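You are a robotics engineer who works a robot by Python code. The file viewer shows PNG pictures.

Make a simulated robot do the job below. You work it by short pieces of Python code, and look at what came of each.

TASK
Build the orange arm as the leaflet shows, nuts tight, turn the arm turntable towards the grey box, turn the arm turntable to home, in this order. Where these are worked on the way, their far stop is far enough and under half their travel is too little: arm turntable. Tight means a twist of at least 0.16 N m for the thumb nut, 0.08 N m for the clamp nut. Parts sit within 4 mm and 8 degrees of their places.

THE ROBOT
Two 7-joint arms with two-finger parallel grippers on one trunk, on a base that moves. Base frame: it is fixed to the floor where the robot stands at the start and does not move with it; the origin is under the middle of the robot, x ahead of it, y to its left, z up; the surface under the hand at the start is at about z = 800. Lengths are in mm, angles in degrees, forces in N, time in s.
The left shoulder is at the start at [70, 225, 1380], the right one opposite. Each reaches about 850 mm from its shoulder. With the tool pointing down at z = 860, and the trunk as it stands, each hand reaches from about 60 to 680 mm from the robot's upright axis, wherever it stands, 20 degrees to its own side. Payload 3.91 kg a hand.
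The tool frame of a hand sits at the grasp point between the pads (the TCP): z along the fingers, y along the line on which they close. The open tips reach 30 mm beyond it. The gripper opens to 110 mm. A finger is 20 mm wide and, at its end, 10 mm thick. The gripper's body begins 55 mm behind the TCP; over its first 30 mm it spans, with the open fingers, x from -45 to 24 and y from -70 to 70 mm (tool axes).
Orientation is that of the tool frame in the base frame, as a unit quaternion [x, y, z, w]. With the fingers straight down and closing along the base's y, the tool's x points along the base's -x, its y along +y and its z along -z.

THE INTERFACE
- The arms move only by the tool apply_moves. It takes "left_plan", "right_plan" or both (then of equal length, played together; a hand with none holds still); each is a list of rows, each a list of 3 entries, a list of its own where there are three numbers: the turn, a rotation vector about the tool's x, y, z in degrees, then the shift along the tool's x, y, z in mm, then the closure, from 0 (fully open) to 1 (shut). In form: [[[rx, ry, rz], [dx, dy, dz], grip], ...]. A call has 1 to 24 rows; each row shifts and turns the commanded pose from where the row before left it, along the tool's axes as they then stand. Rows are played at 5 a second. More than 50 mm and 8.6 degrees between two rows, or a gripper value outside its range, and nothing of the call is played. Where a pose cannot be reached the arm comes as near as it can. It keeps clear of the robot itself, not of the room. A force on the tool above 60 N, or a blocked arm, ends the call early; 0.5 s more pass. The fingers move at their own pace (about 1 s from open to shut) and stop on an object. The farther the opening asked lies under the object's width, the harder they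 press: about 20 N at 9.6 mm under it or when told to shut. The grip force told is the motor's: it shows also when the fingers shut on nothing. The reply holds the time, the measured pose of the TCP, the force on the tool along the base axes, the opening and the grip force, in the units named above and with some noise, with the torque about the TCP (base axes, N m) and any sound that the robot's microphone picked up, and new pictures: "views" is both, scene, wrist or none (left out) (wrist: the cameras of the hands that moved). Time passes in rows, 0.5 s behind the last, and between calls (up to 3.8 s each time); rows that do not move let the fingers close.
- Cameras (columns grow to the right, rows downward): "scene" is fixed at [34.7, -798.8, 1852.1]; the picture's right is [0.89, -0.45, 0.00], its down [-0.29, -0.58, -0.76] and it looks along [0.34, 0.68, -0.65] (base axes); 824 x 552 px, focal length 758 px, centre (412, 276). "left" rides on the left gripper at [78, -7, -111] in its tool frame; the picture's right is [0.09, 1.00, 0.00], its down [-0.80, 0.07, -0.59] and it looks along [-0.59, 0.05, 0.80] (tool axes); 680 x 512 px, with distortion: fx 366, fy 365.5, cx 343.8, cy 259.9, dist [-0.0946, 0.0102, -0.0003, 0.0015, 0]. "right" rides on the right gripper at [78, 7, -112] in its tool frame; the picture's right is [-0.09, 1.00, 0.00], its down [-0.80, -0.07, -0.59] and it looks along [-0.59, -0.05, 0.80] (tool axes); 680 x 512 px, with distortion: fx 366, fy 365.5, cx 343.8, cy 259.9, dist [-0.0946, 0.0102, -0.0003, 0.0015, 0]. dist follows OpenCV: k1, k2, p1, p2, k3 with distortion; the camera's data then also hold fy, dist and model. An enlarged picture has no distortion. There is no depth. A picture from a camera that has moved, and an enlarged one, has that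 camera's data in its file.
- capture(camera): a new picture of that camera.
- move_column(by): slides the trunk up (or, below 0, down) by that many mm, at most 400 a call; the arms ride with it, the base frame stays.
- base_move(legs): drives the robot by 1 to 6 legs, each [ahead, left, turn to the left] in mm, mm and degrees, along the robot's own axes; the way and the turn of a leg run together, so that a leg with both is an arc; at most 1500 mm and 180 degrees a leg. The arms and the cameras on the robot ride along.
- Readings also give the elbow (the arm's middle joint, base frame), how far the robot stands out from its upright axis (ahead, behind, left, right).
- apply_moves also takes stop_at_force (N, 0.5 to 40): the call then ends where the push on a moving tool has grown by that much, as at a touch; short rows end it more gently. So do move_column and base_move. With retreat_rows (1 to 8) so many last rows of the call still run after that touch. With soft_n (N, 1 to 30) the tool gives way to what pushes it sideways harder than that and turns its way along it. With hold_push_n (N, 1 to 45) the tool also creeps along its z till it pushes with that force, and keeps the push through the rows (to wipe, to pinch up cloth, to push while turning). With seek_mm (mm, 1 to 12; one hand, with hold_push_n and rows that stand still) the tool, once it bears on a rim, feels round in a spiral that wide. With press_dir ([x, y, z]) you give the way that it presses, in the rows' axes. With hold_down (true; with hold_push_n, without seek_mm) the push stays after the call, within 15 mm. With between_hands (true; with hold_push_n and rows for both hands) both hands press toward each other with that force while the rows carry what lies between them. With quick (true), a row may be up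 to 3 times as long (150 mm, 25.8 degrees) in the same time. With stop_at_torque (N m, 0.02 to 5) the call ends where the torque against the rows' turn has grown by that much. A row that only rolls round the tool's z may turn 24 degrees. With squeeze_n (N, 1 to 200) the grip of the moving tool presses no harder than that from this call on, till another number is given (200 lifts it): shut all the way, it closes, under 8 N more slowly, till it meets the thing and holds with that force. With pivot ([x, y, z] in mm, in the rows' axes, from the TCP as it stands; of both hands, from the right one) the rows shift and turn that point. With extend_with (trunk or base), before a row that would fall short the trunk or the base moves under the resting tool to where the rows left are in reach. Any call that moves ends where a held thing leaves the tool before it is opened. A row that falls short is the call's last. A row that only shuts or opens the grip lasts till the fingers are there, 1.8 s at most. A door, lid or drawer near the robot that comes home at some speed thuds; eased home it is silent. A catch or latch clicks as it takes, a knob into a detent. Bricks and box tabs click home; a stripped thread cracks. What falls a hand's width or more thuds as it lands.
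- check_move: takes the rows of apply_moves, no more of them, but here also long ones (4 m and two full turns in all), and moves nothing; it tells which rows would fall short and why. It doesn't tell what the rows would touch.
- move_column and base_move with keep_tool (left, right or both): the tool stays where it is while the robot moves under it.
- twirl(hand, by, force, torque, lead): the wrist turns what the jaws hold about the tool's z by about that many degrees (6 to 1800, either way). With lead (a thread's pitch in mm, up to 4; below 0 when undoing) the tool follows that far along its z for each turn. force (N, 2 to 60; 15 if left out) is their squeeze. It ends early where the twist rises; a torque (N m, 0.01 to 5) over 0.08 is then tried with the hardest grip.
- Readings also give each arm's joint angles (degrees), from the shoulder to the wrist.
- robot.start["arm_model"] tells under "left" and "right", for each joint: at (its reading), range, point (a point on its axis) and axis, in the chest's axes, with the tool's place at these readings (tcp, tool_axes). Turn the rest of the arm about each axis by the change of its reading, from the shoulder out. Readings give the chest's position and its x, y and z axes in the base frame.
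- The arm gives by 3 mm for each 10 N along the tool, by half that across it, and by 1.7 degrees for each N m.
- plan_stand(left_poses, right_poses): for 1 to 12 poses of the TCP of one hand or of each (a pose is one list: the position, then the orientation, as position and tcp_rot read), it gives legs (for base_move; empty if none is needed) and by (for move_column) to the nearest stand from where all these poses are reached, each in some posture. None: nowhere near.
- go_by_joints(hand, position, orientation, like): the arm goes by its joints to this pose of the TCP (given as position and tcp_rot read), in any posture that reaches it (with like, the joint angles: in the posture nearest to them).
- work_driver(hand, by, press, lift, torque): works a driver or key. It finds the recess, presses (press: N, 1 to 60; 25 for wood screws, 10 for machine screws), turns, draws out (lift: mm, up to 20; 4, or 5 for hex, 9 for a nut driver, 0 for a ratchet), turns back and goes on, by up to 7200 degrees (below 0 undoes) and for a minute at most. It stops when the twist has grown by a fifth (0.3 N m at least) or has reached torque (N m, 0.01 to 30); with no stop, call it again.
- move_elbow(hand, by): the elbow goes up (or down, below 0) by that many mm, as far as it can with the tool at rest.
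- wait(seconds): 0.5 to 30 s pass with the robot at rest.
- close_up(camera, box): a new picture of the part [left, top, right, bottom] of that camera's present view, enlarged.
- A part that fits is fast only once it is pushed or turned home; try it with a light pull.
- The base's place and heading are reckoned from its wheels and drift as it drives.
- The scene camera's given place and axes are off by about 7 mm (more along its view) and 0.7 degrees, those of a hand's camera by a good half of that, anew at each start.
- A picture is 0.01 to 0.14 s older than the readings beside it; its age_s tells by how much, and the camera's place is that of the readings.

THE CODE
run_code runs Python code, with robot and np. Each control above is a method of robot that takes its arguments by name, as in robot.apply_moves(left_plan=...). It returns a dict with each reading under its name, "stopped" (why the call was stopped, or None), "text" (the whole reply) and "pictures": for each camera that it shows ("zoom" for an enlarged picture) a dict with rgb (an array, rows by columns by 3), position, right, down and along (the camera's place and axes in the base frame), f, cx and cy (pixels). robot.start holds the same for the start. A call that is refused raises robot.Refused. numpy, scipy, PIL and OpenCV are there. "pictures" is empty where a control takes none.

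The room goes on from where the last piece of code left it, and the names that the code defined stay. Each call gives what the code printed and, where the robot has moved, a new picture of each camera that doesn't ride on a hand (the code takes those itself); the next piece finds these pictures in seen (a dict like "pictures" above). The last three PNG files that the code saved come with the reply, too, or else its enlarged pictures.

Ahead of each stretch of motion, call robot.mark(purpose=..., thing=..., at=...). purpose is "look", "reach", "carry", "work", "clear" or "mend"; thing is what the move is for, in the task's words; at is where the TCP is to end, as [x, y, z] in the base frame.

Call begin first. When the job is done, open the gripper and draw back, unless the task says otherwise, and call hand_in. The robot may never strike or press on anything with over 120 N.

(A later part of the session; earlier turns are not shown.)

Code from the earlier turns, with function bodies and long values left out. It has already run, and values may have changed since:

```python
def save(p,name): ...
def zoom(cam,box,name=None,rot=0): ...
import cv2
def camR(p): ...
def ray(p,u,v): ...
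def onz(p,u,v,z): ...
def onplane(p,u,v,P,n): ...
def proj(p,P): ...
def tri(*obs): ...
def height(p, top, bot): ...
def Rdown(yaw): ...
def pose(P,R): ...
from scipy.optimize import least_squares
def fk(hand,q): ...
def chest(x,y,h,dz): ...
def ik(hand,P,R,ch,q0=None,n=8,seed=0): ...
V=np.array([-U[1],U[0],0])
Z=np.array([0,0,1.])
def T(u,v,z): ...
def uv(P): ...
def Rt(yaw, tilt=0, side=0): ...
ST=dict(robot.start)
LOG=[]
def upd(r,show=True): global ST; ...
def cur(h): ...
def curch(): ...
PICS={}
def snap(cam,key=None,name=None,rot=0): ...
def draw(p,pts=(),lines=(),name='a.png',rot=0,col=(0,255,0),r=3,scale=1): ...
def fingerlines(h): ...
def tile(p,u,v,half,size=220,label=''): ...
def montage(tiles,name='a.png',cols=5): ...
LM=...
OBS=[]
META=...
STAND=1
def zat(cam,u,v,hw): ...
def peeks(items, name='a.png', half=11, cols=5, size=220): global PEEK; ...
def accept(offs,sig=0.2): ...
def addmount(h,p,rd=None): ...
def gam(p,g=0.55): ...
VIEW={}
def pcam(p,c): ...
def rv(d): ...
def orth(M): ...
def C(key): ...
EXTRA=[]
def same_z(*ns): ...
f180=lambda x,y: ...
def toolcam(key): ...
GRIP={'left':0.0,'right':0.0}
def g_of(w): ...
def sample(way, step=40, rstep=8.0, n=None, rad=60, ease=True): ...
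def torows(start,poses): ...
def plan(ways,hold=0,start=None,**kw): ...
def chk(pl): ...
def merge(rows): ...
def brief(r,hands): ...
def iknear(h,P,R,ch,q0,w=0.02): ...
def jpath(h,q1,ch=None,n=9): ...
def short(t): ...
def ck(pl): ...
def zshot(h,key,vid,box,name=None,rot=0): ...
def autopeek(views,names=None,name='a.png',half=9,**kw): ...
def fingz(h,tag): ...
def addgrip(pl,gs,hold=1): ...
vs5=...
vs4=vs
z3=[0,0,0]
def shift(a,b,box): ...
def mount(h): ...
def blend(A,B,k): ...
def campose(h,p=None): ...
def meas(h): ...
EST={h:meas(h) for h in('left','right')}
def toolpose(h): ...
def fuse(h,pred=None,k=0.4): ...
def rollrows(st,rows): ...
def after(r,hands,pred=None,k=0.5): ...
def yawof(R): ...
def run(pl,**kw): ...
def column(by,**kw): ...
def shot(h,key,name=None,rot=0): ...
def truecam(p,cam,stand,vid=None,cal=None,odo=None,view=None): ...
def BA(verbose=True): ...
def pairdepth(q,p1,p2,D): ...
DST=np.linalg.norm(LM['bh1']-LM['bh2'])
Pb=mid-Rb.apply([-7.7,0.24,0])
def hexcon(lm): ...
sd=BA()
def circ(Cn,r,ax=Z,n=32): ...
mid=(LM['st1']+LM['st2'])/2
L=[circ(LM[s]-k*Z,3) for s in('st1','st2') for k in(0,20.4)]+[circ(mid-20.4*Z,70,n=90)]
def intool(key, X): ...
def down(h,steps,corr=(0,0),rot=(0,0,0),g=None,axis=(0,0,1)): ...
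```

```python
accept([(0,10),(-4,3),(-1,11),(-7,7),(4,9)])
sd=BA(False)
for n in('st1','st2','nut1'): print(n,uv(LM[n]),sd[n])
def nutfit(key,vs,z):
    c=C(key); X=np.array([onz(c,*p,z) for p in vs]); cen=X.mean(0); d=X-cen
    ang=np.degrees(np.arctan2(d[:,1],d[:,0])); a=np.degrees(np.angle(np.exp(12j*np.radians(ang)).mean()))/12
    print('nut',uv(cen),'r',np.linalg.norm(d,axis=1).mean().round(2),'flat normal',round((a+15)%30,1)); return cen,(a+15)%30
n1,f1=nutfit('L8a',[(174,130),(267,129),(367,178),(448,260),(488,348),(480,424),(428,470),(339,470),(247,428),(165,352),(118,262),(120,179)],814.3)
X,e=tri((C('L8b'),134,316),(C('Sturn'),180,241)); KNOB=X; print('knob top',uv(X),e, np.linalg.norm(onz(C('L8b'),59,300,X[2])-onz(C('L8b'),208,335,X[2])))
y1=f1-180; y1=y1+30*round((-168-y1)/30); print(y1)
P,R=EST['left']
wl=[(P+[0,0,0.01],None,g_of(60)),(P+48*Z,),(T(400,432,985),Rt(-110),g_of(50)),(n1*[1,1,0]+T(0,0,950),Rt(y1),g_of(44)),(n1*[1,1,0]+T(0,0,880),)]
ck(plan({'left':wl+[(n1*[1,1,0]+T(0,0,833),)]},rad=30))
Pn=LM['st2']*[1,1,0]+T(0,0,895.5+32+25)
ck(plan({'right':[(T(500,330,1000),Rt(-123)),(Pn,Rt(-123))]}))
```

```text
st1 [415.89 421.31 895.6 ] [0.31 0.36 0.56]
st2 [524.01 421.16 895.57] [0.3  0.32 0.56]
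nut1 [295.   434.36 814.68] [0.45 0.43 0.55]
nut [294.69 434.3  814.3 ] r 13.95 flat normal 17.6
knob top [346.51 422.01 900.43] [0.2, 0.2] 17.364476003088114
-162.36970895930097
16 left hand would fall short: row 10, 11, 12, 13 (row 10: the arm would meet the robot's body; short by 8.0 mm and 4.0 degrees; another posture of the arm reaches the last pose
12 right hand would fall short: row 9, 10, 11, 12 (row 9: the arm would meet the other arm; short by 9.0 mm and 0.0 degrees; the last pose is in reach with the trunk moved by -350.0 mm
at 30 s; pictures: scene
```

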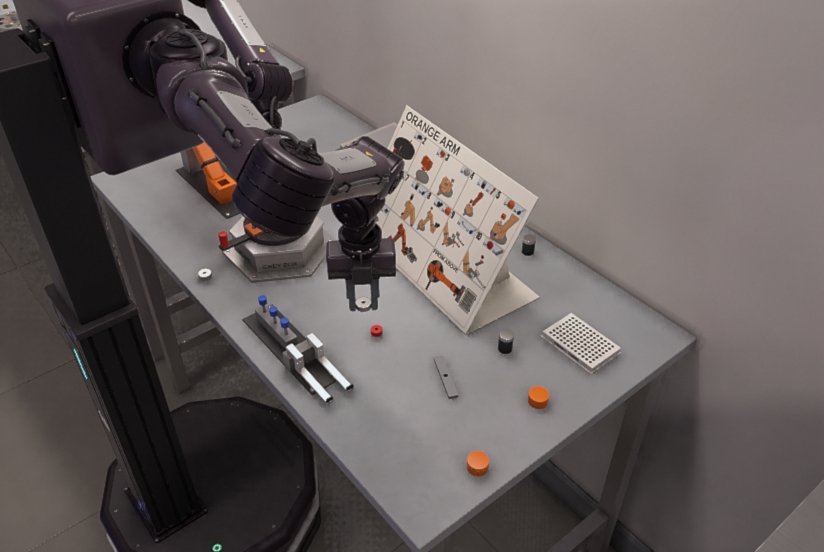

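```python
robot.mark(purpose='clear',thing='orange base block',at=(P+55*Z).tolist())
run({'left_plan':[[z3,z3,g_of(58)]]})
column(55)
shot('left','L9','a.png')
wl=[(T(410,432,972),Rt(-105),g_of(50)),(n1*[1,1,0]+T(8,0,945),Rt(y1),g_of(44)),(n1*[1,1,0]+T(0,0,880),)]
ck(plan({'left':wl+[(n1*[1,1,0]+T(0,0,833),)]},rad=30))
pl=plan({'left':wl,'right':[(T(510,250,1010),Rt(-123)),(T(524,400,985),),(Pn,Rt(-123))]},rad=30); ck(pl)
```

```text
t=31.4 stopped=None
 left: uv=[470.3 427.2 924.7] F=[-1.1, -0.4, -0.4] M=[-0.02, 0.0, 0.05] w=57.8 gf=0.1 q=[76.5, 19.5, -116.5, 110.7, -64.3, -23.0, 89.1] elbow=[ 520.  686. 1306.] 
 chest [ 174.  381. 1380.] ["left joints allow a turn about the tool's z of: [280.0, -90.0]"]
  est left [470.6 427.8 924.4] yaw -78.1 z [0.001, -0.003, -1.0]
t=32.6 stopped=None
 left: uv=[470.8 427.1 978.6] F=[-0.7, -0.9, 0.0] M=[0.02, -0.01, -0.01] w=57.8 gf=0.0 q=[76.8, 19.3, -116.7, 110.8, -64.4, -22.8, 89.5] elbow=[ 520.  689. 1355.]
 right: uv=[ 408.1   14.5 1035.8] F=[-0.8, -0.6, -0.9] M=[0.03, 0.02, 0.0] w=26.1 gf=19.8 q=[87.9, 100.8, -121.6, 131.2, -63.4, -21.0, -120.3] elbow=[ 199. -136. 1426.] 
 chest [ 176.  380. 1435.] 
  est left [470.8 427.3 979.1] yaw -78.1 z [0.004, -0.002, -1.0]
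  est right [ 408.    14.5 1036.5] yaw -112.8 z [-0.009, -0.001, -1.0]
15 every row is in reach
14 every row is in reach
at 33 s; pictures: scene, a.png
```

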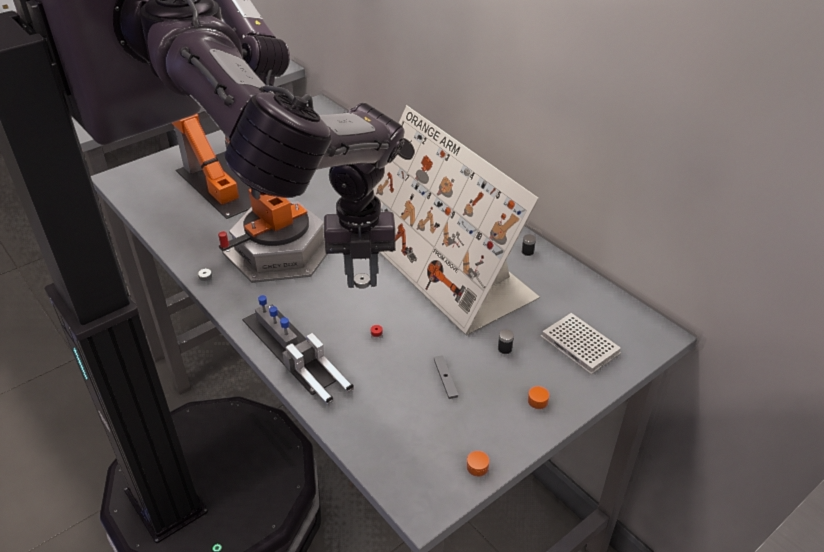

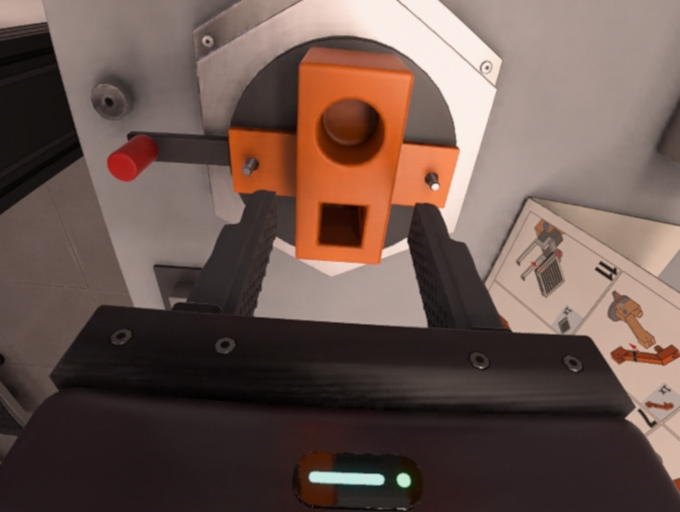

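```python
zshot('left','L9a','L9',[220,35,470,275])
Pn=LM['st2']*[1,1,0]+T(0,0,964)
pl=plan({'left':wl,'right':[(T(515,250,1010),Rt(-123)),(T(524,395,990),),(Pn,Rt(-123))]},rad=30)
robot.mark(purpose='carry',thing='thumb nut (right hand); left hand reaches for the other thumb nut',at=(LM['st2']*[1,1,0]+T(0,0,926)).tolist())
run(pl); shot('left','L10','a.png'); shot('right','R10','b.png')
autopeek([('left','L10'),('right','R10')],['st1','st2','h1','h2','h3','h4','h5','nut1'],name='c.png',half=14)
```

```text
t=36.1 stopped=None
 left: uv=[294.6 436.2 880.3] F=[-0.4, 0.2, 0.2] M=[-0.02, 0.02, -0.04] w=44.1 gf=0.1 q=[55.6, 9.7, -132.3, 108.5, -52.8, -47.0, 11.9] elbow=[ 482.  642. 1258.]
 right: uv=[526.  422.9 965.8] F=[-0.5, -1.8, -1.0] M=[0.0, -0.02, -0.03] w=26.1 gf=19.9 q=[72.4, 3.2, -110.5, 87.0, -67.6, -16.8, -51.9] elbow=[ 525.  155. 1337.] 
 chest [ 176.  382. 1436.] ["left joints allow a turn about the tool's z of: [200.0, -360.0]", "right joints allow a turn about the tool's z of: [230.0, -140.0]"]
  est left [294.7 435.1 880.3] yaw -162.5 z [0.002, 0.001, -1.0]
  est right [525.9 423.5 965.2] yaw -122.6 z [0.002, 0.0, -1.0]
[(0, 'L10', 'h2'), (1, 'L10', 'nut1'), (2, 'R10', 'st1'), (3, 'R10', 'st2'), (4, 'R10', 'h1'), (5, 'R10', 'h2'), (6, 'R10', 'h3'), (7, 'R10', 'h4'), (8, 'R10', 'h5'), (9, 'R10', 'nut1')]
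at 36 s; pictures: scene, a.png, b.png, c.png
```

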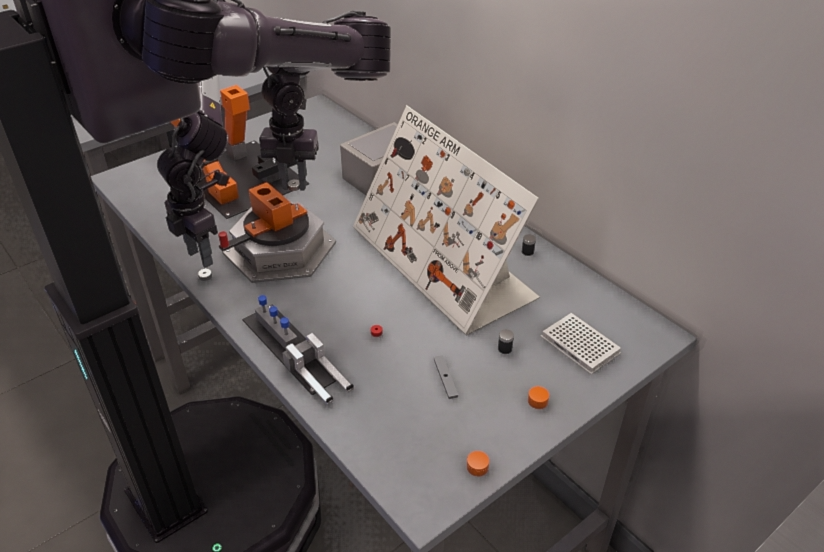

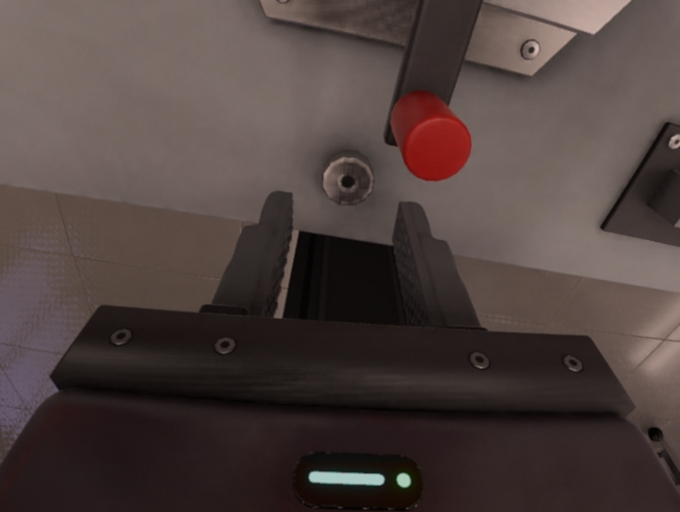

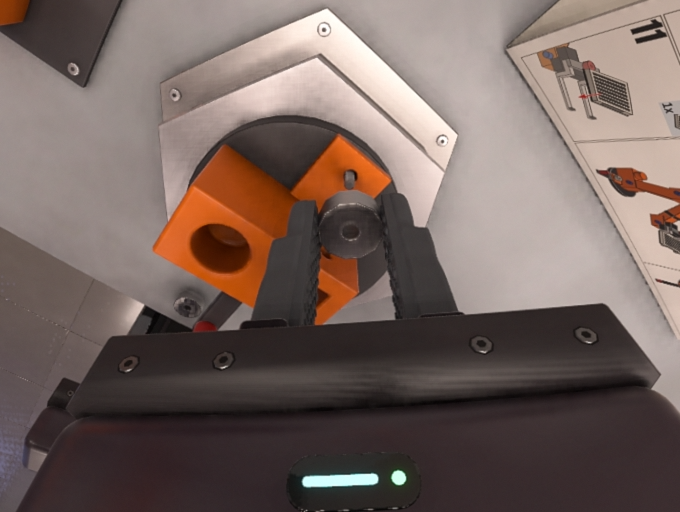

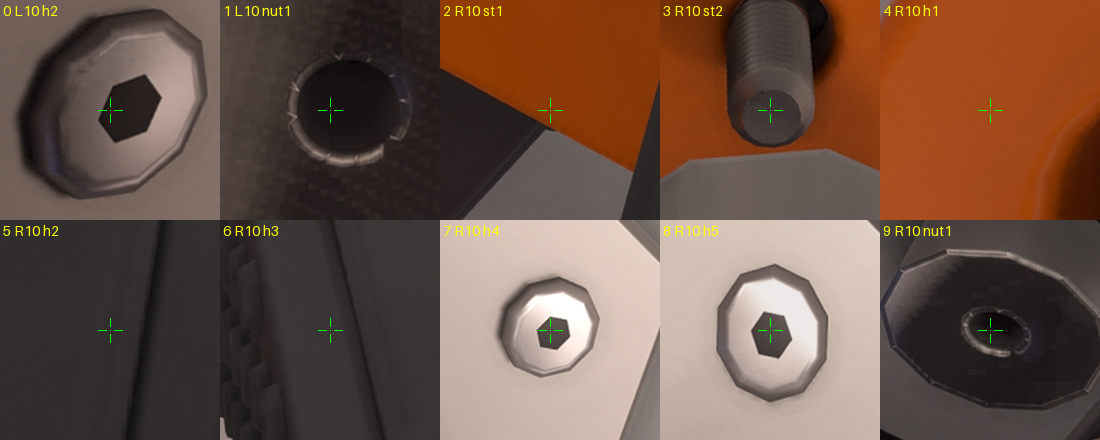

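```python
accept([(20,-2),(20,-3),None,(1,8),None,None,None,(3,3),(1,5),(6,2)])
autopeek([('right','R10')],['h6','rk1'],name='a.png',half=14)
zshot('right','R10a','R10',[290,160,410,265],'b.png'); zshot('left','L10a','L10',[305,140,390,215],'c.png');
```

```text
[(0, 'R10', 'h6'), (1, 'R10', 'rk1')]
at 36 s; pictures: a.png, b.png, c.png
```

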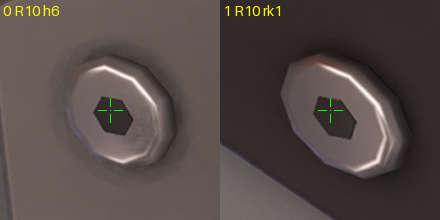

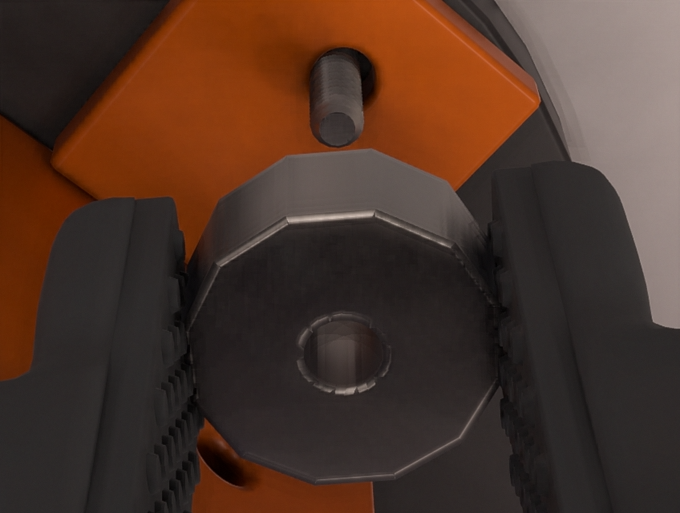

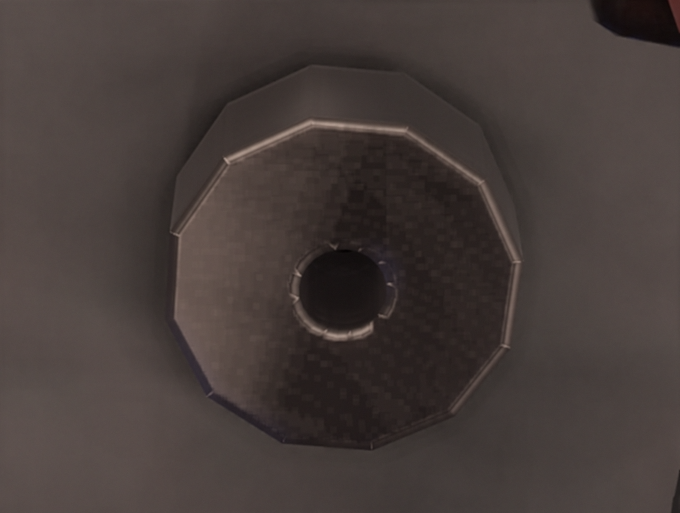

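```python
accept([(3,6),(5,8)])
sd=BA()
print(VIEW['R10'],VIEW['L10'])
print('stud in right tool',intool('R10',LM['st2']),'nut1 in left tool',intool('L10',LM['nut1']))
def polyfit(q,vs,r,z0,a0=0,n=12):
    # regular n-gon, level in the frame of q: returns centre and vertex angle
    vs=np.array(vs,float); X=np.array([onz(q,*p,z0) for p in vs])
    def res(x):
        Y=np.array([onz(q,*p,x[2]) for p in vs])-x[:3]; a=np.arctan2(Y[:,1],Y[:,0]); k=np.round((a-x[3])/(2*np.pi/n)); t=x[3]+k*2*np.pi/n
        return np.r_[Y[:,0]-r*np.cos(t),Y[:,1]-r*np.sin(t)]
    A=np.c_[2*X[:,:2],np.ones(len(X))]; c=np.linalg.lstsq(A,(X[:,:2]**2).sum(1),rcond=None)[0][:2]; d=X[:,:2]-c
    a=np.angle(np.exp(1j*n*np.arctan2(d[:,1],d[:,0])).mean())/n
    s=least_squares(res,np.r_[c,z0,a]); return s.x[:3],round(np.degrees(s.x[3]),1),np.abs(s.fun).max().round(2)
RN=13.9
print(polyfit(toolcam('R10a'),[(286,216),(374,210),(454,244),(463,440),(395,477),(316,485),(243,457),(216,266)],RN,18))
vl=[(311,120),(408,127),(484,180),(522,262),(510,349),(454,415),(373,450),(283,443),(208,396),(169,320),(172,233),(223,158)]
print(polyfit(toolcam('L10a'),vl,RN,65), polyfit(C('L10a'),vl,RN,814), polyfit(C('R4a'),vs4,RN,814), polyfit(C('R5a'),vs5,RN,814))
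```

```text
cost 53.6 n 235
scene [ 0.16  0.32  0.33 -6.13  0.41  6.08] sd [0.07 0.09 0.07 2.3  1.91 2.32]
left [-0.01 -0.03 -0.1  -0.37 -1.37 -0.44] sd [0.07 0.05 0.05 0.19 0.34 0.54]
right [ 0.2   0.27  0.23 -4.03 -1.23  0.64] sd [0.08 0.07 0.06 0.23 0.35 0.56]
fing [ 9.69 29.79  0.83] odo {0: array([-3.76,  3.91, -0.14])}
[ 0.01  0.02 -0.04  0.24  0.23 -0.27] [ 0.03  0.02 -0.02 -0.36  0.59  0.23]
stud in right tool [-3.54  0.27 69.32] nut1 in left tool [ 0.23  1.88 65.98]
(array([-0.93,  0.04, 18.7 ]), np.float64(14.8), np.float64(0.22))
(array([-0.16,  1.84, 66.61]), np.float64(14.8), np.float64(0.15)) (array([197.88, 485.75, 813.89]), np.float64(2.8), np.float64(0.12)) (array([394.85,  99.08, 813.49]), np.float64(-7.5), np.float64(0.15)) (array([395.23,  99.49, 814.74]), np.float64(-7.6), np.float64(0.18))
at 36 s; pictures: none, as the robot has not moved
```

```python
robot.mark(purpose='carry',thing='thumb nut (right hand); left hand grips the other thumb nut',at=(LM['st2']*[1,1,0]+T(0,0,926)).tolist())
pl={**down('left',[16,16,12,3.7],corr=(0,1.85)),**down('right',[10,10,8,3],corr=(-2.75,0.2))}
pl=addgrip(pl,{'left':1.0},1)
run(pl)
shot('right','R11'); zshot('right','R11a','R11',[290,160,410,265],'a.png')
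shot('left','L11'); zshot('left','L11a','L11',[290,170,410,275],'b.png')
r=run(down('right',[2,1.5,1.5,1.5,1.5,1.5,1.5,1.5,1.5,1.5,1.5,1.5,1.5,1.5,1.5]),stop_at_force=4)
shot('right','R12'); zshot('right','R12a','R12',[290,160,410,265],'c.png');
```

```text
t=38.9 stopped=None
 left: uv=[294.3 435.9 833.1] F=[0.4, 1.1, 1.8] M=[0.03, -0.01, 0.01] w=27.2 gf=20.2 q=[46.3, 14.8, -128.5, 99.0, -43.7, -49.0, -6.0] elbow=[ 448.  667. 1223.]
 right: uv=[523.6 421.6 934.5] F=[-0.1, 0.0, 0.2] M=[-0.01, -0.01, -0.01] w=26.1 gf=19.8 q=[69.5, 2.3, -113.1, 83.2, -63.9, -18.0, -54.6] elbow=[ 518.  161. 1323.] 
 chest [ 176.  384. 1436.] ["left joints allow a turn about the tool's z of: [190.0, -360.0]", "right joints allow a turn about the tool's z of: [240.0, -140.0]"]
  est left [294.8 434.2 832.9] yaw -162.5 z [0.002, 0.001, -1.0]
  est right [523.9 421.5 934.1] yaw -122.6 z [0.003, -0.0, -1.0]
t=40.7 stopped=stopped in row 6 (right hand): the force on the tool changed by as much as was asked; the commanded pose now lies on the row's line, as far along as the tool got
 right: uv=[521.3 421.  929.1] F=[0.7, 0.2, 0.0] M=[0.03, 0.02, 0.01] w=26.1 gf=20.4 q=[68.8, 2.3, -113.6, 82.5, -63.2, -18.3, -55.1] elbow=[ 517.  164. 1321.] 
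 chest [ 176.  384. 1436.] ["right joints allow a turn about the tool's z of: [250.0, -140.0]", "stopped in row 6 (right hand): the force on the tool changed by as much as was asked; the commanded pose now lies on the row's line, as far along as the tool got"]
  est right [521.2 421.  928.2] yaw -122.6 z [0.003, -0.002, -1.0]
at 41 s; pictures: scene, a.png, b.png, c.png
```

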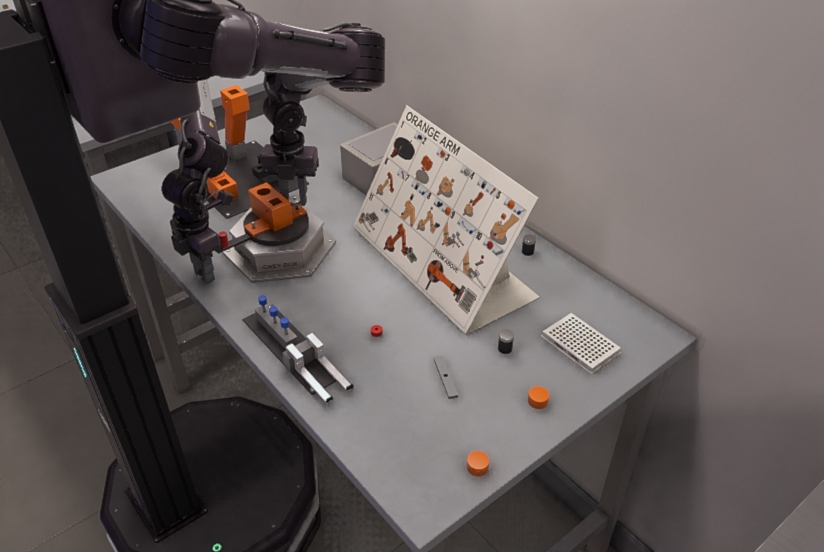

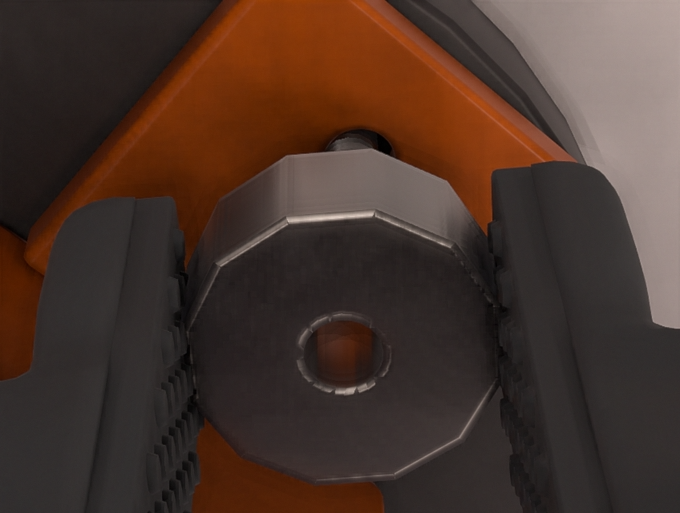

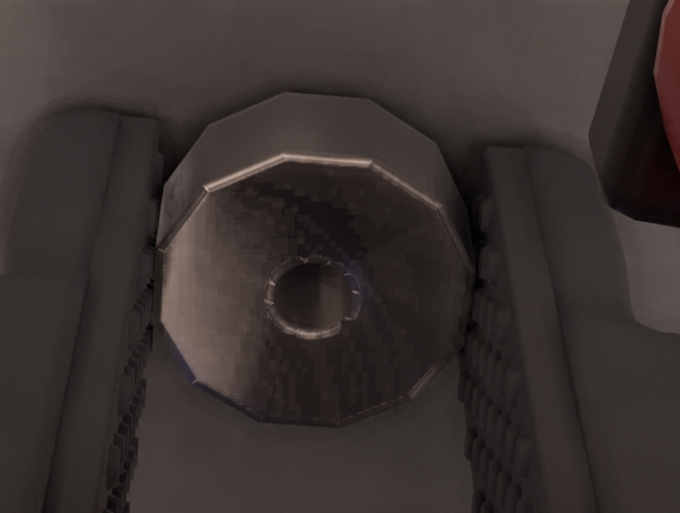

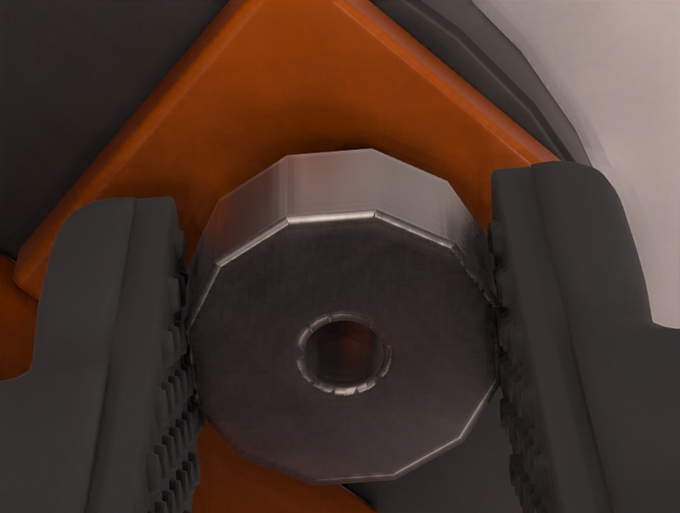

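```python
autopeek([('right','R12')],['h4','h5','h6','rk1'],name='a.png',half=14)
zoom('scene',[265,175,325,230],'b.png'); snap('right',name='c.png');
print(polyfit(toolcam('L11a'),[(285,153),(374,160),(443,206),(411,399),(339,427),(259,421),(193,382),(157,249),(205,188)],RN,18))
```

```text
[(0, 'R12', 'h4'), (1, 'R12', 'h5'), (2, 'R12', 'h6'), (3, 'R12', 'rk1')]
(array([-0.42,  0.07, 18.98]), np.float64(-14.8), np.float64(0.15))
at 41 s; pictures: a.png, b.png, c.png
```

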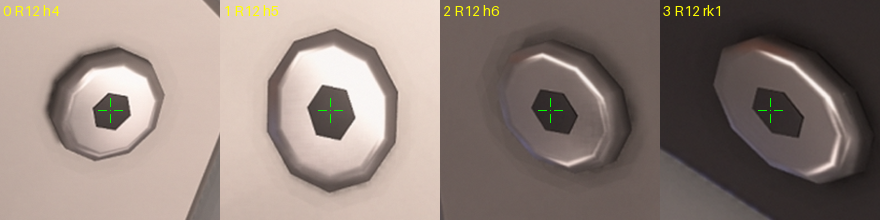

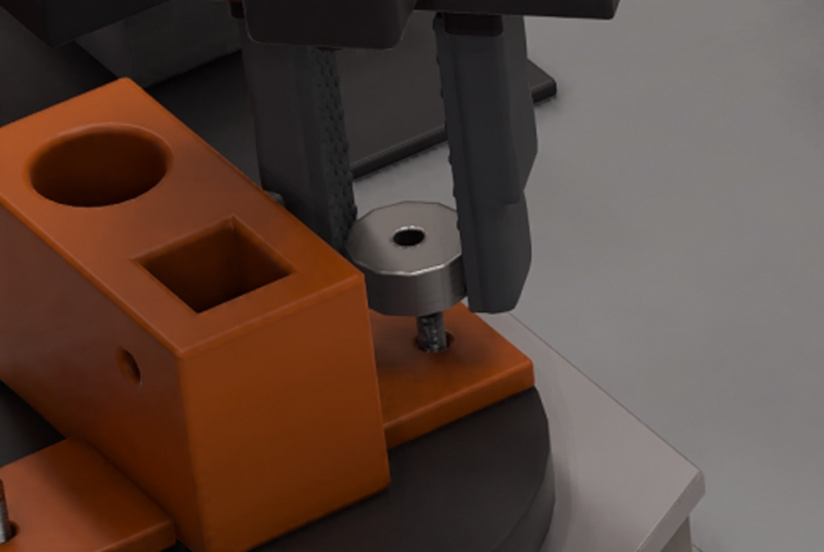

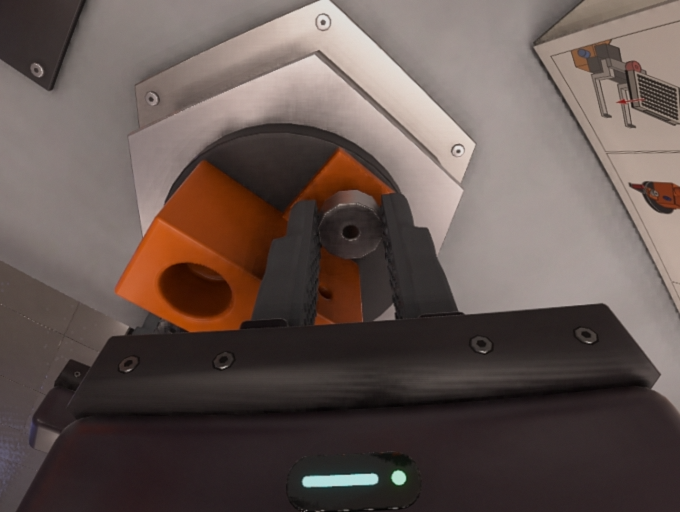

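```python
accept([(1,1),(1,3),(4,1),(7,2)])
def locate(vid,sig=(0.1,0.8)):
    # refine one view's pose against fixed landmarks
    obs=[o for o in OBS if META[o[0]][2]==vid]
    def res(x):
        r=[x/([sig[0]]*3+[sig[1]]*3)]
        for k,n,u,v,s in obs:
            cam,st,_=META[k]; o,R=truecam(PICS[k],cam,st,vid,view={vid:x}); r.append((pcam(PICS[k],((LM[n]-o)@R)[None])[0]-(u,v))/s)
        return np.concatenate(r)
    s=least_squares(res,np.zeros(6)); VIEW[vid]=s.x; print('view',s.x,'res',s.fun[6:].round(1))
locate('R12'); print(intool('R12',LM['st2']))
# R11: from the flange corner / hole seen in R10a and R11a
c10,c11,c12=C('R10a'),C('R11a'),C('R12a')
X=onz(c10,52,163,880.8); Y=onz(c10,343,82,880.8); print(uv(X),uv(Y),proj(c11,X),proj(c12,X),proj(c11,Y),proj(c11,LM['st2']-14.8*Z))
print(intool('R11',LM['st2']))
print(LOG[-1]); print(LOG[-2])
```

```text
view [ 0.03  0.03 -0.01  0.13  0.04  0.24] res [-0.4  0.   0.4 -0.3 -0.   0.3 -0.1  0.1]
[ 1.78  1.87 32.79]
[493.73 439.67 880.8 ] [523.94 419.71 880.8 ] [ 14.11 265.44] [ 18.82 273.36] [347.26 175.61] [337.57 168.4 ]
[-0.35  0.23 38.55]
time_s: 40.7
left_position: [197.4, 487.2, 833.1]
left_tcp_rot: [0.988, 0.152, 0.0, 0.0]
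left_contact_force: [-1.0, 1.3, 1.1]
left_moment: [0.03, 0.03, 0.04]
left_width: 27.2
left_gripper_force: 19.8
left_joint angles: [46.3, 14.8, -128.4, 99.0, -43.8, -48.9, -5.9]
left_elbow: [299.4, 745.7, 1222.9]
right_position: [422.4, 520.2, 929.1]
right_tcp_rot: [0.877, 0.48, 0.001, 0.002]
right_contact_force: [0.7, 0.2, 0.0]
right_moment: [0.03, 0.02, 0.01]
right_width: 26.1
right_gripper_force: 20.4
right_joint angles: [68.8, 2.3, -113.6, 82.5, -63.2, -18.3, -55.1]
right_elbow: [471.4, 268.2, 1320.9]
right joints allow a turn about the tool's z of: [250.0, -140.0]
trunk travel left (down, up): [-931.0, 9.0]
robot x, y, heading: [83.6, 411.2, 12.1]
stands out: [435.0, 265.0, 358.0, 289.0]
chest position: [92.0, 412.2, 1435.5]
chest axes: [[0.9792, 0.2026, -0.0032], [-0.2026, 0.9793, -0.0005], [0.003, 0.0012, 1.0]]
stopped in row 6 (right hand): the force on the tool changed by as much as was asked; the commanded pose now lies on the row's line, as far along as the tool got
time_s: 38.9
left_position: [197.2, 487.6, 833.1]
left_tcp_rot: [0.988, 0.152, 0.001, 0.0]
left_contact_force: [0.4, 1.1, 1.8]
left_moment: [0.03, -0.01, 0.01]
left_width: 27.2
left_gripper_force: 20.2
left_joint angles: [46.3, 14.8, -128.5, 99.0, -43.7, -49.0, -6.0]
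left_elbow: [299.4, 745.7, 1222.9]
right_position: [424.5, 521.2, 934.5]
right_tcp_rot: [0.877, 0.48, 0.001, 0.002]
right_contact_force: [-0.1, 0.0, 0.2]
right_moment: [-0.01, -0.01, -0.01]
right_width: 26.1
right_gripper_force: 19.8
right_joint angles: [69.5, 2.3, -113.1, 83.2, -63.9, -18.0, -54.6]
right_elbow: [472.7, 265.4, 1323.2]
left joints allow a turn about the tool's z of: [190.0, -360.0]
right joints allow a turn about the tool's z of: [240.0, -140.0]
trunk travel left (down, up): [-931.0, 9.0]
robot x, y, heading: [83.6, 411.2, 12.1]
stands out: [437.0, 265.0, 358.0, 289.0]
chest position: [92.1, 412.1, 1435.6]
chest axes: [[0.9793, 0.2026, -0.0033], [-0.2026, 0.9793, -0.0005], [0.0032, 0.0011, 1.0]]
at 41 s; pictures: none, as the robot has not moved
```

```python
robot.mark(purpose='carry',thing='thumb nut',at=(LM['st2']*[1,1,0]+T(0,0,926)).tolist())
run({'right_plan':[[z3,[1.3,0.9,-0.6],1.0],[z3,[1.3,0.9,0],1.0],[z3,z3,1.0]]})
def screwfit(key,n,dark=True):
    # centre of the dark hex socket of a screw in a zoomed picture near its predicted place
    p=PICS[key]; q=proj(C(key),LM[n]); s=p['f']/366; d=np.linalg.norm(LM[n]-C(key)['position']); rr=p['f']*1.6/d
    g=cv2.cvtColor(np.asarray(p['rgb']).astype(np.uint8),cv2.COLOR_RGB2GRAY).astype(float); g=cv2.GaussianBlur(g,(0,0),1.0)
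    resp=cv2.GaussianBlur(g,(0,0),rr*1.3)-cv2.GaussianBlur(g,(0,0),rr*0.5)
    yy,xx=np.mgrid[:g.shape[0],:g.shape[1]]; m=(xx-q[0])**2+(yy-q[1])**2<(p['f']*2.6/d)**2
    if not m.any(): return None
    y,x=np.unravel_index(np.where(m,resp,-1e9).argmax(),g.shape)
    ring=((xx-x)**2+(yy-y)**2<(1.9*rr)**2)&((xx-x)**2+(yy-y)**2>(1.4*rr)**2); th=(g[y,x]+np.percentile(g[ring],30))/2
    lab=cv2.connectedComponents((g<th).astype(np.uint8))[1]; b=lab==lab[y,x]
    if lab[y,x]==0 or not(0.25<b.sum()/(np.pi*rr*rr)<1.6) or np.percentile(g[ring],30)-g[y,x]<10: return None
    return xx[b].mean()+.5,yy[b].mean()+.5
def autoloc(h,vid,names=('h1','h2','h3','h4','h5','h6','rk1','rk2','pr1'),name='a.png',skip=()):
    shot(h,vid); c=C(vid); tl=[]
    for n in names:
        d=LM[n]-c['position']
        if d@c['along']<0.55*np.linalg.norm(d) or n in skip: continue
        u,v=proj(c,LM[n])
        if not(6<u<674 and 6<v<300): continue
        key=f'{vid}_{n}'; PICS[key]=zat(h,u,v,40); META[key]=(h,STAND,vid); f=screwfit(key,n); s=PICS[key]['f']/366
        q=f or proj(C(key),LM[n]); tl.append(tile(PICS[key],q[0]-.5,q[1]-.5,12*s,size=140,label=n+('' if f else ' NO')))
        if f: OBS.append((key,n,f[0],f[1],0.2*s))
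    if tl and name: montage(tl,name,8)
    locate(vid)
autoloc('right','R13',['h4','h5','h6','rk1']); print(intool('R13',LM['st2']))
zoom('scene',[265,175,325,230],'b.png');
```

```text
t=41.6 stopped=None
 right: uv=[524.1 421.4 928.7] F=[0.3, 1.0, -1.0] M=[-0.02, 0.01, 0.04] w=26.1 gf=19.8 q=[68.9, 2.1, -113.5, 82.0, -63.2, -17.9, -55.5] elbow=[ 516.  164. 1321.] 
 chest [ 176.  384. 1436.] ["right joints allow a turn about the tool's z of: [250.0, -140.0]"]
  est right [524.3 421.6 928.7] yaw -122.6 z [0.003, -0.002, -1.0]
view [ 0.04  0.03  0.   -0.1   0.21  0.05] res [-0.1 -0.2  0.3  0.1 -0.2  0.1]
[-0.89  0.3  33.13]
at 42 s; pictures: scene, a.png, b.png
```

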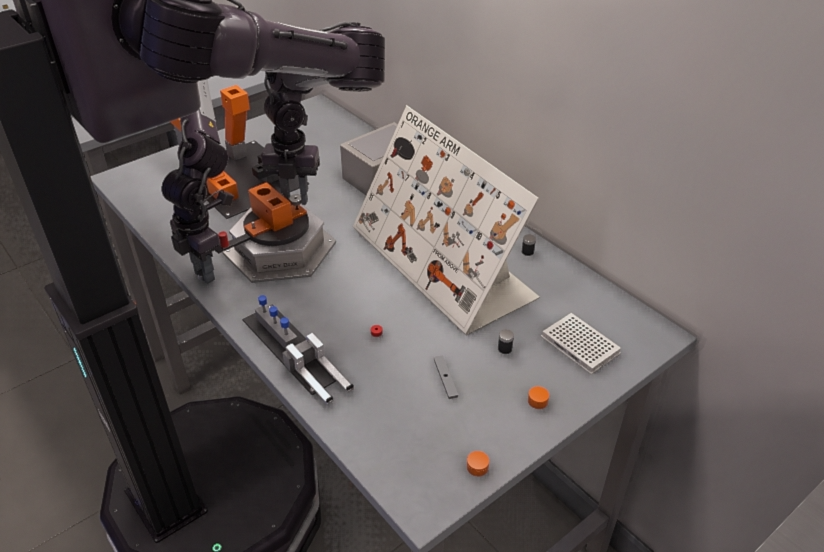

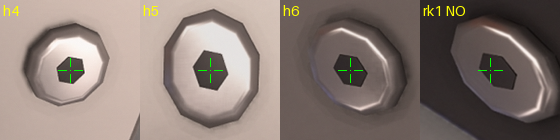

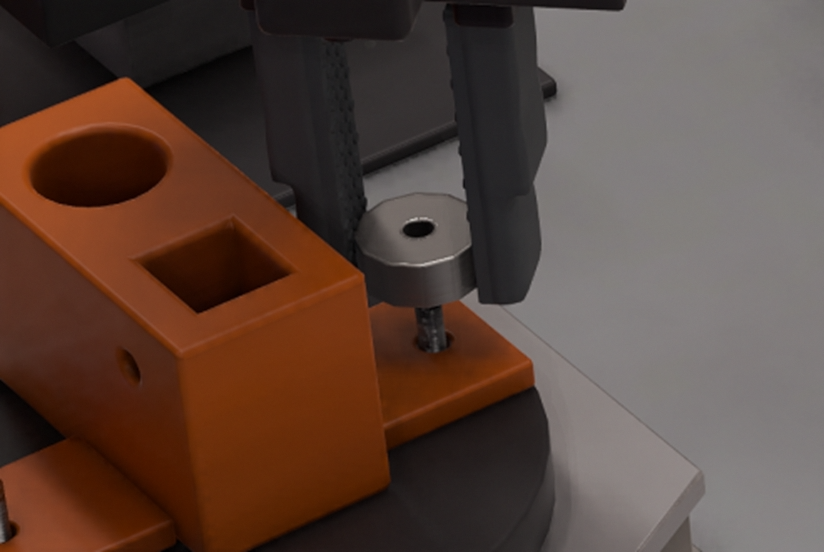

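```python
r=run(down('right',[1]*4+[1.5]*9,corr=(0,0.2)),stop_at_force=5)
autoloc('right','R14',['h4','h5','h6'],name=None); print(intool('R14',LM['st2']))
zoom('scene',[265,175,325,230],'b.png'); zshot('right','R14a','R14',[290,160,410,265],'c.png');
```

```text
t=44.2 stopped=stopped in row 11 (right hand): the force on the tool changed by as much as was asked; the commanded pose now lies on the row's line, as far along as the tool got
 right: uv=[524.  421.1 918.2] F=[-1.1, 0.5, -1.3] M=[0.01, 0.0, 0.01] w=25.3 gf=20.1 q=[67.9, 1.8, -114.3, 80.4, -61.8, -18.1, -56.7] elbow=[ 517.  167. 1313.] 
 chest [ 176.  384. 1435.] ["right joints allow a turn about the tool's z of: [360.0, -140.0]", "stopped in row 11 (right hand): the force on the tool changed by as much as was asked; the commanded pose now lies on the row's line, as far along as the tool got"]
  est right [524.3 421.7 918.5] yaw -122.6 z [0.002, -0.001, -1.0]
view [ 0.02  0.03  0.04 -0.09 -0.29 -0.19] res [-0.2 -0.4  0.3  0.2 -0.2  0.2]
[-0.51  0.08 22.72]
at 44 s; pictures: scene, b.png, c.png
```

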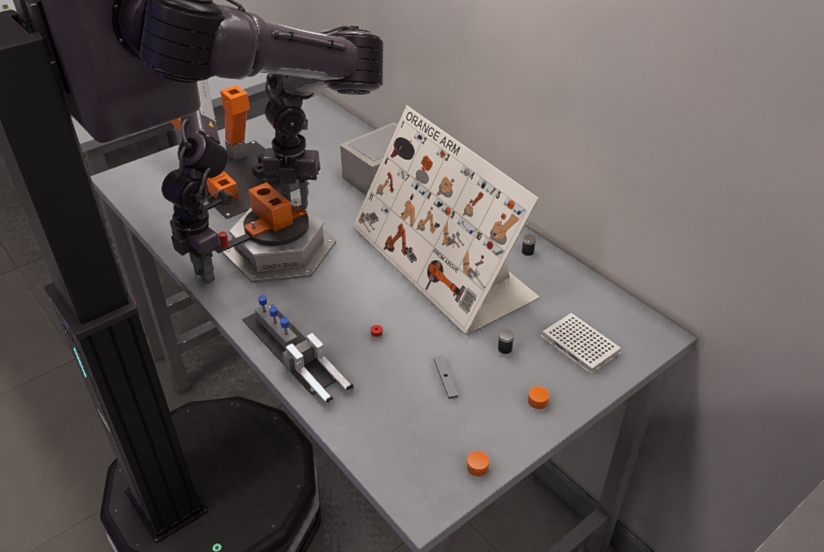

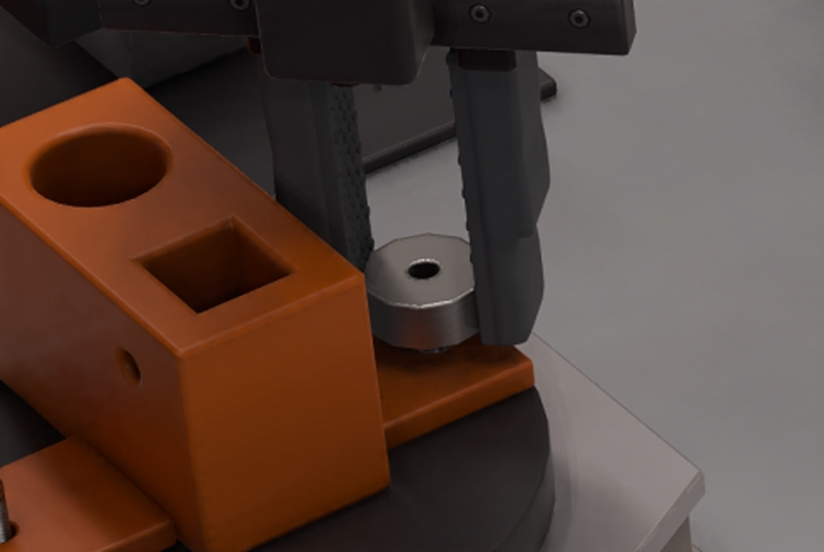

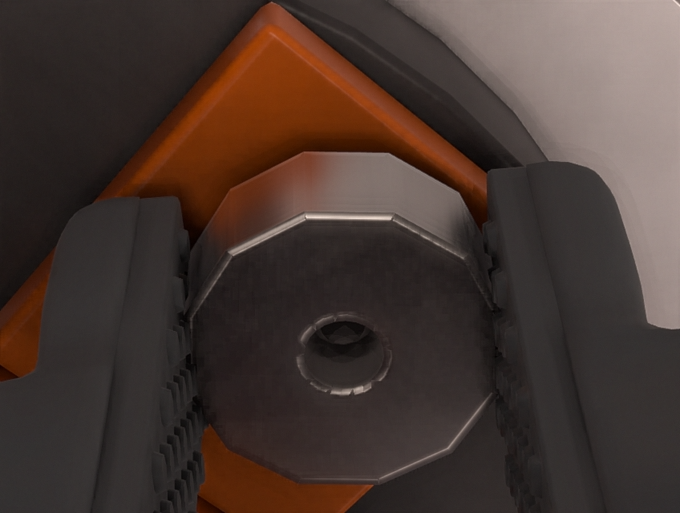

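```python
robot.mark(purpose='work',thing='thumb nut',at=(LM['st2']*[1,1,0]+T(0,0,913)).tolist())
r=robot.twirl(hand='right',by=180,force=15,torque=0.2,lead=1.0); after(r,['right']); GRIP['right']=g_of(r['right_width'])
autoloc('right','R15',['h3','h4','h5','h6'],name=None); print(intool('R15',LM['st2']))
zoom('scene',[265,175,325,230],'b.png'); zshot('right','R15a','R15',[290,160,410,265],'c.png');
```

```text
t=51.4 stopped=None
 right: uv=[524.2 420.5 918.5] F=[0.8, 0.3, 0.5] M=[0.03, 0.01, -0.01] w=39.2 gf=0.0 q=[36.6, 6.2, -70.5, 74.7, -80.6, -53.4, 98.7] elbow=[ 425.  142. 1201.] 
 chest [ 175.  384. 1436.] ['fingers rolled: 180.0', 'strokes: 2']
  est right [524.7 420.5 918.4] yaw 57.1 z [0.001, -0.003, -1.0]
view [0. 0. 0. 0. 0. 0.] res []
[ 0.12  0.96 22.76]
at 51 s; pictures: scene, b.png, c.png
```

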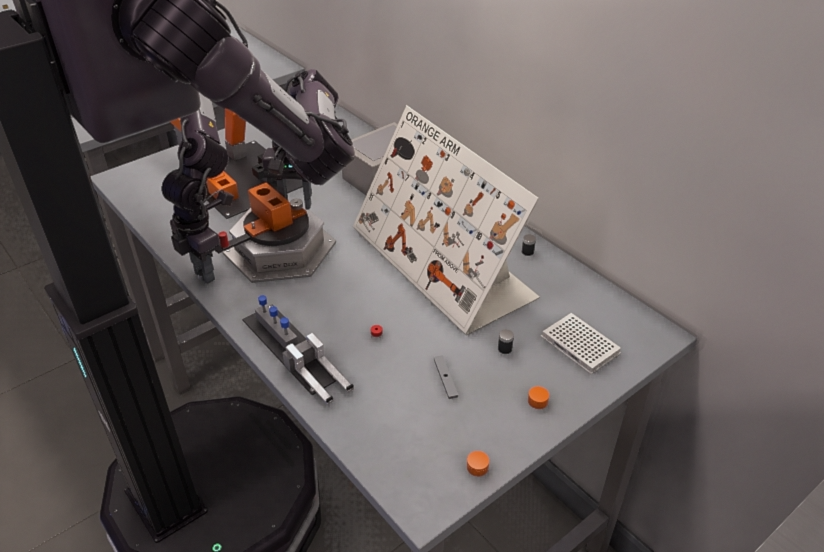

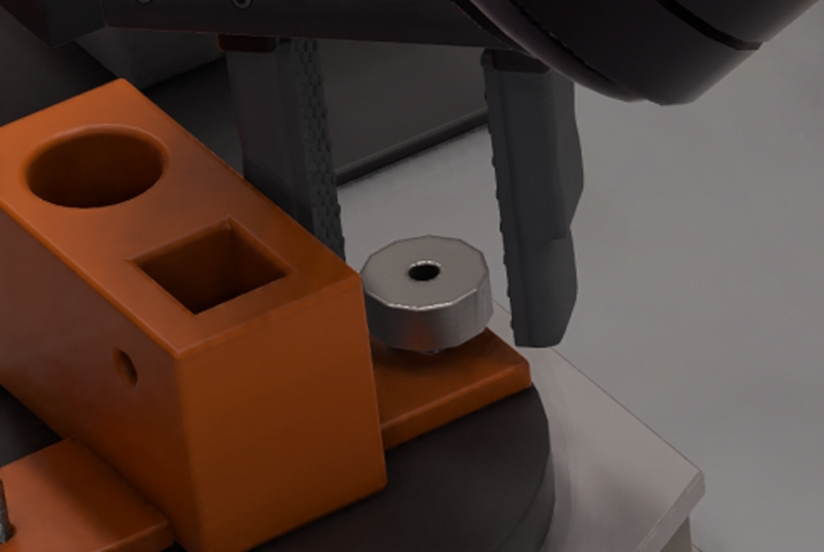

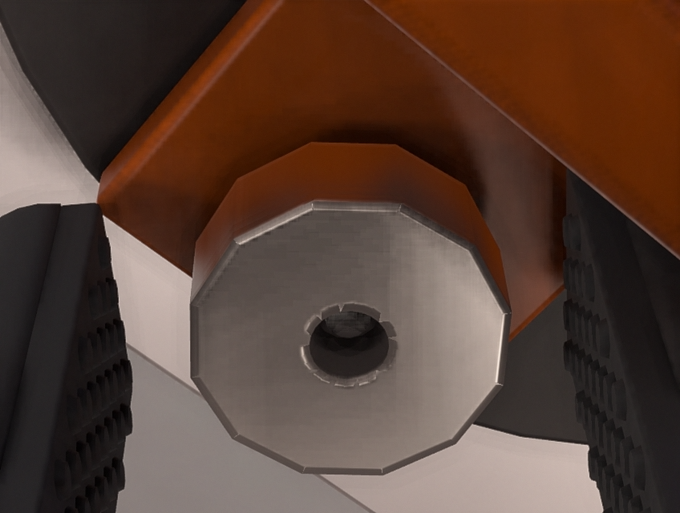

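```python
v15=[(313,201),(402,204),(474,245),(511,311),(504,385),(456,445),(383,475),(304,474),(234,439),(191,376),(191,303),(235,238)]
n_,a_,e_=polyfit(toolcam('R15a'),v15,RN,18); print(n_,a_,e_)
print('flange corner',onz(toolcam('R15a'),99,200,37.6))
cS=C('Sturn')
zs=zshot('scene','Sn15','S',[265,175,325,230]); c=C('Sn15')
print('nut top',uv(onplane(c,424,271,LM['st2'],V)),'flange corners',uv(onz(c,529,360,880.8)),'block top',uv(onz(c,357,272,929)),uv(onz(c,179,359,929)))
print(LOG[-1][-700:])
```

```text
[ 0.56  0.57 17.75] -8.0 0.18
flange corner [  6.16 -21.76  37.6 ]
nut top [523.84 420.99 900.6 ] flange corners [537.08 403.44 880.8 ] block top [493.08 393.5  929.  ] [448.06 390.31 929.  ]
.3, 14.8, -128.4, 98.9, -43.8, -48.9, -6.0]
left_elbow: [299.4, 745.7, 1222.9]
right_position: [425.3, 520.3, 918.5]
right_tcp_rot: [-0.477, 0.879, -0.002, 0.0]
right_contact_force: [0.8, 0.3, 0.5]
right_mean force: [-0.21, 0.38, -0.24]
right_moment: [0.03, 0.01, -0.01]
right_width: 39.2
right_gripper_force: 0.0
right_joint angles: [36.6, 6.2, -70.5, 74.7, -80.6, -53.4, 98.7]
right_elbow: [386.6, 227.6, 1200.8]
trunk travel left (down, up): [-931.0, 9.0]
robot x, y, heading: [83.6, 411.2, 12.1]
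stands out: [466.0, 265.0, 358.0, 312.0]
chest position: [91.8, 412.0, 1435.7]
chest axes: [[0.9793, 0.2026, -0.003], [-0.2026, 0.9793, -0.0004], [0.0029, 0.001, 1.0]]
fingers rolled: 180.0
strokes: 2
at 51 s; pictures: 396_zoom.png
```

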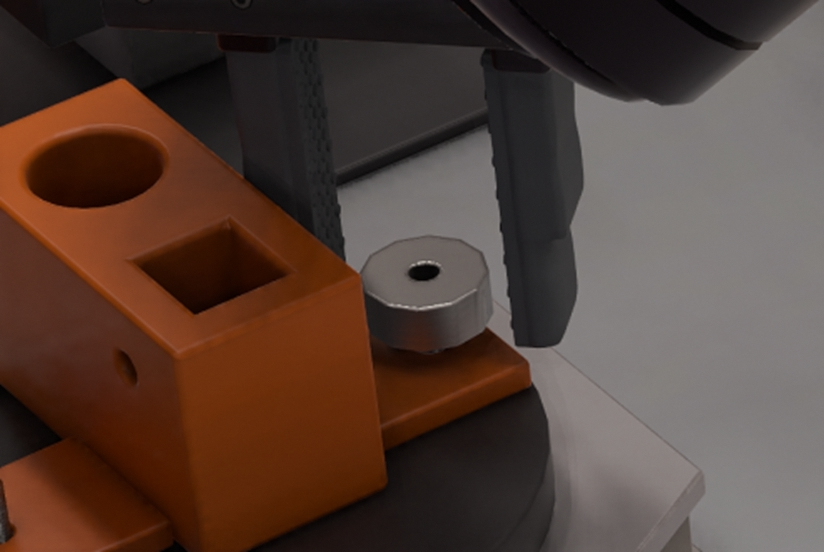

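```python
q=toolcam('R15a'); tv=onz(q,313,201,n_[2]); print('nut height',height(q,(312,142),tv)[2]-n_[2])
def back(h,ang=270,lift=15,dz=0.75,corr=(0,0),w=33):
    g=g_of(w); k=int(np.ceil((ang-16)/23.5)); rows=[]
    if ST[h+'_width']<w-2: rows.append([z3,z3,g])
    rows.append([[0,0,-8],[corr[0],corr[1],-lift],g]); rows+=[[[0,0,-(ang-16)/k],z3,g]]*k
    rows.append([[0,0,-8],[0,0,lift+dz],g]); rows.append([z3,z3,1.0]); return {h+'_plan':rows}
def fwd(h,ang=270,step=22.5):
    k=int(np.ceil(ang/step)); return {h+'_plan':[[[0,0,ang/k],z3,1.0]]*k}
b=back('right',corr=(0.5,0.5),dz=0.3); ck({'right_plan':b['right_plan'][:-1]+fwd('right',270,30)['right_plan']})
robot.mark(purpose='work',thing='thumb nut',at=(LM['st2']*[1,1,0]+T(0,0,913)).tolist())
run(b,squeeze_n=12)
shot('right','R16'); zshot('right','R16a','R16',[290,160,410,265],'a.png')
run(fwd('right'),stop_at_torque=0.15)
shot('right','R17'); zshot('right','R17a','R17',[290,160,410,265],'b.png'); zoom('scene',[265,175,325,230],'c.png');
```

```text
nut height 10.913477194610504
22 every row is in reach
t=56.3 stopped=stopped in row 14 (right hand): the force on the tool passed its limit at 83 N (the readings are from after the stop); the commanded pose is now the measured one
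 right: uv=[524.2 421.4 930.6] F=[-0.7, -0.4, 3.0] M=[-0.04, 0.02, 0.0] w=0.0 gf=0.1 q=[79.2, -4.0, -126.7, 84.7, -53.5, -7.6, -136.2] elbow=[ 530.  191. 1368.] 
 chest [ 177.  384. 1435.] ["right joints allow a turn about the tool's z of: [340.0, -50.0]", 'stops so far: 1, the hardest at 83 N', 'stopped in row 14 (right hand): the force on the tool passed its limit at 83 N (the readings are from after the stop); the commanded pose is now the measured one']
  est right [524.4 421.5 930.9] yaw -32.3 z [-0.002, -0.004, -1.0]
t=59.1 stopped=None
 right: uv=[523.5 422.1 929.4] F=[-0.4, 0.3, 3.2] M=[-0.01, 0.01, 0.02] w=0.0 gf=0.5 q=[52.5, 6.9, -91.2, 79.0, -75.7, -35.3, 112.3] elbow=[ 480.  141. 1252.] 
 chest [ 175.  382. 1435.] ["right joints allow a turn about the tool's z of: [70.0, -320.0]", 'stops so far: 1, the hardest at 83 N']
  est right [524.1 421.8 930.4] yaw 57.5 z [-0.001, -0.003, -1.0]
at 59 s; hardest force stop 83 N; pictures: scene, a.png, b.png, c.png
```

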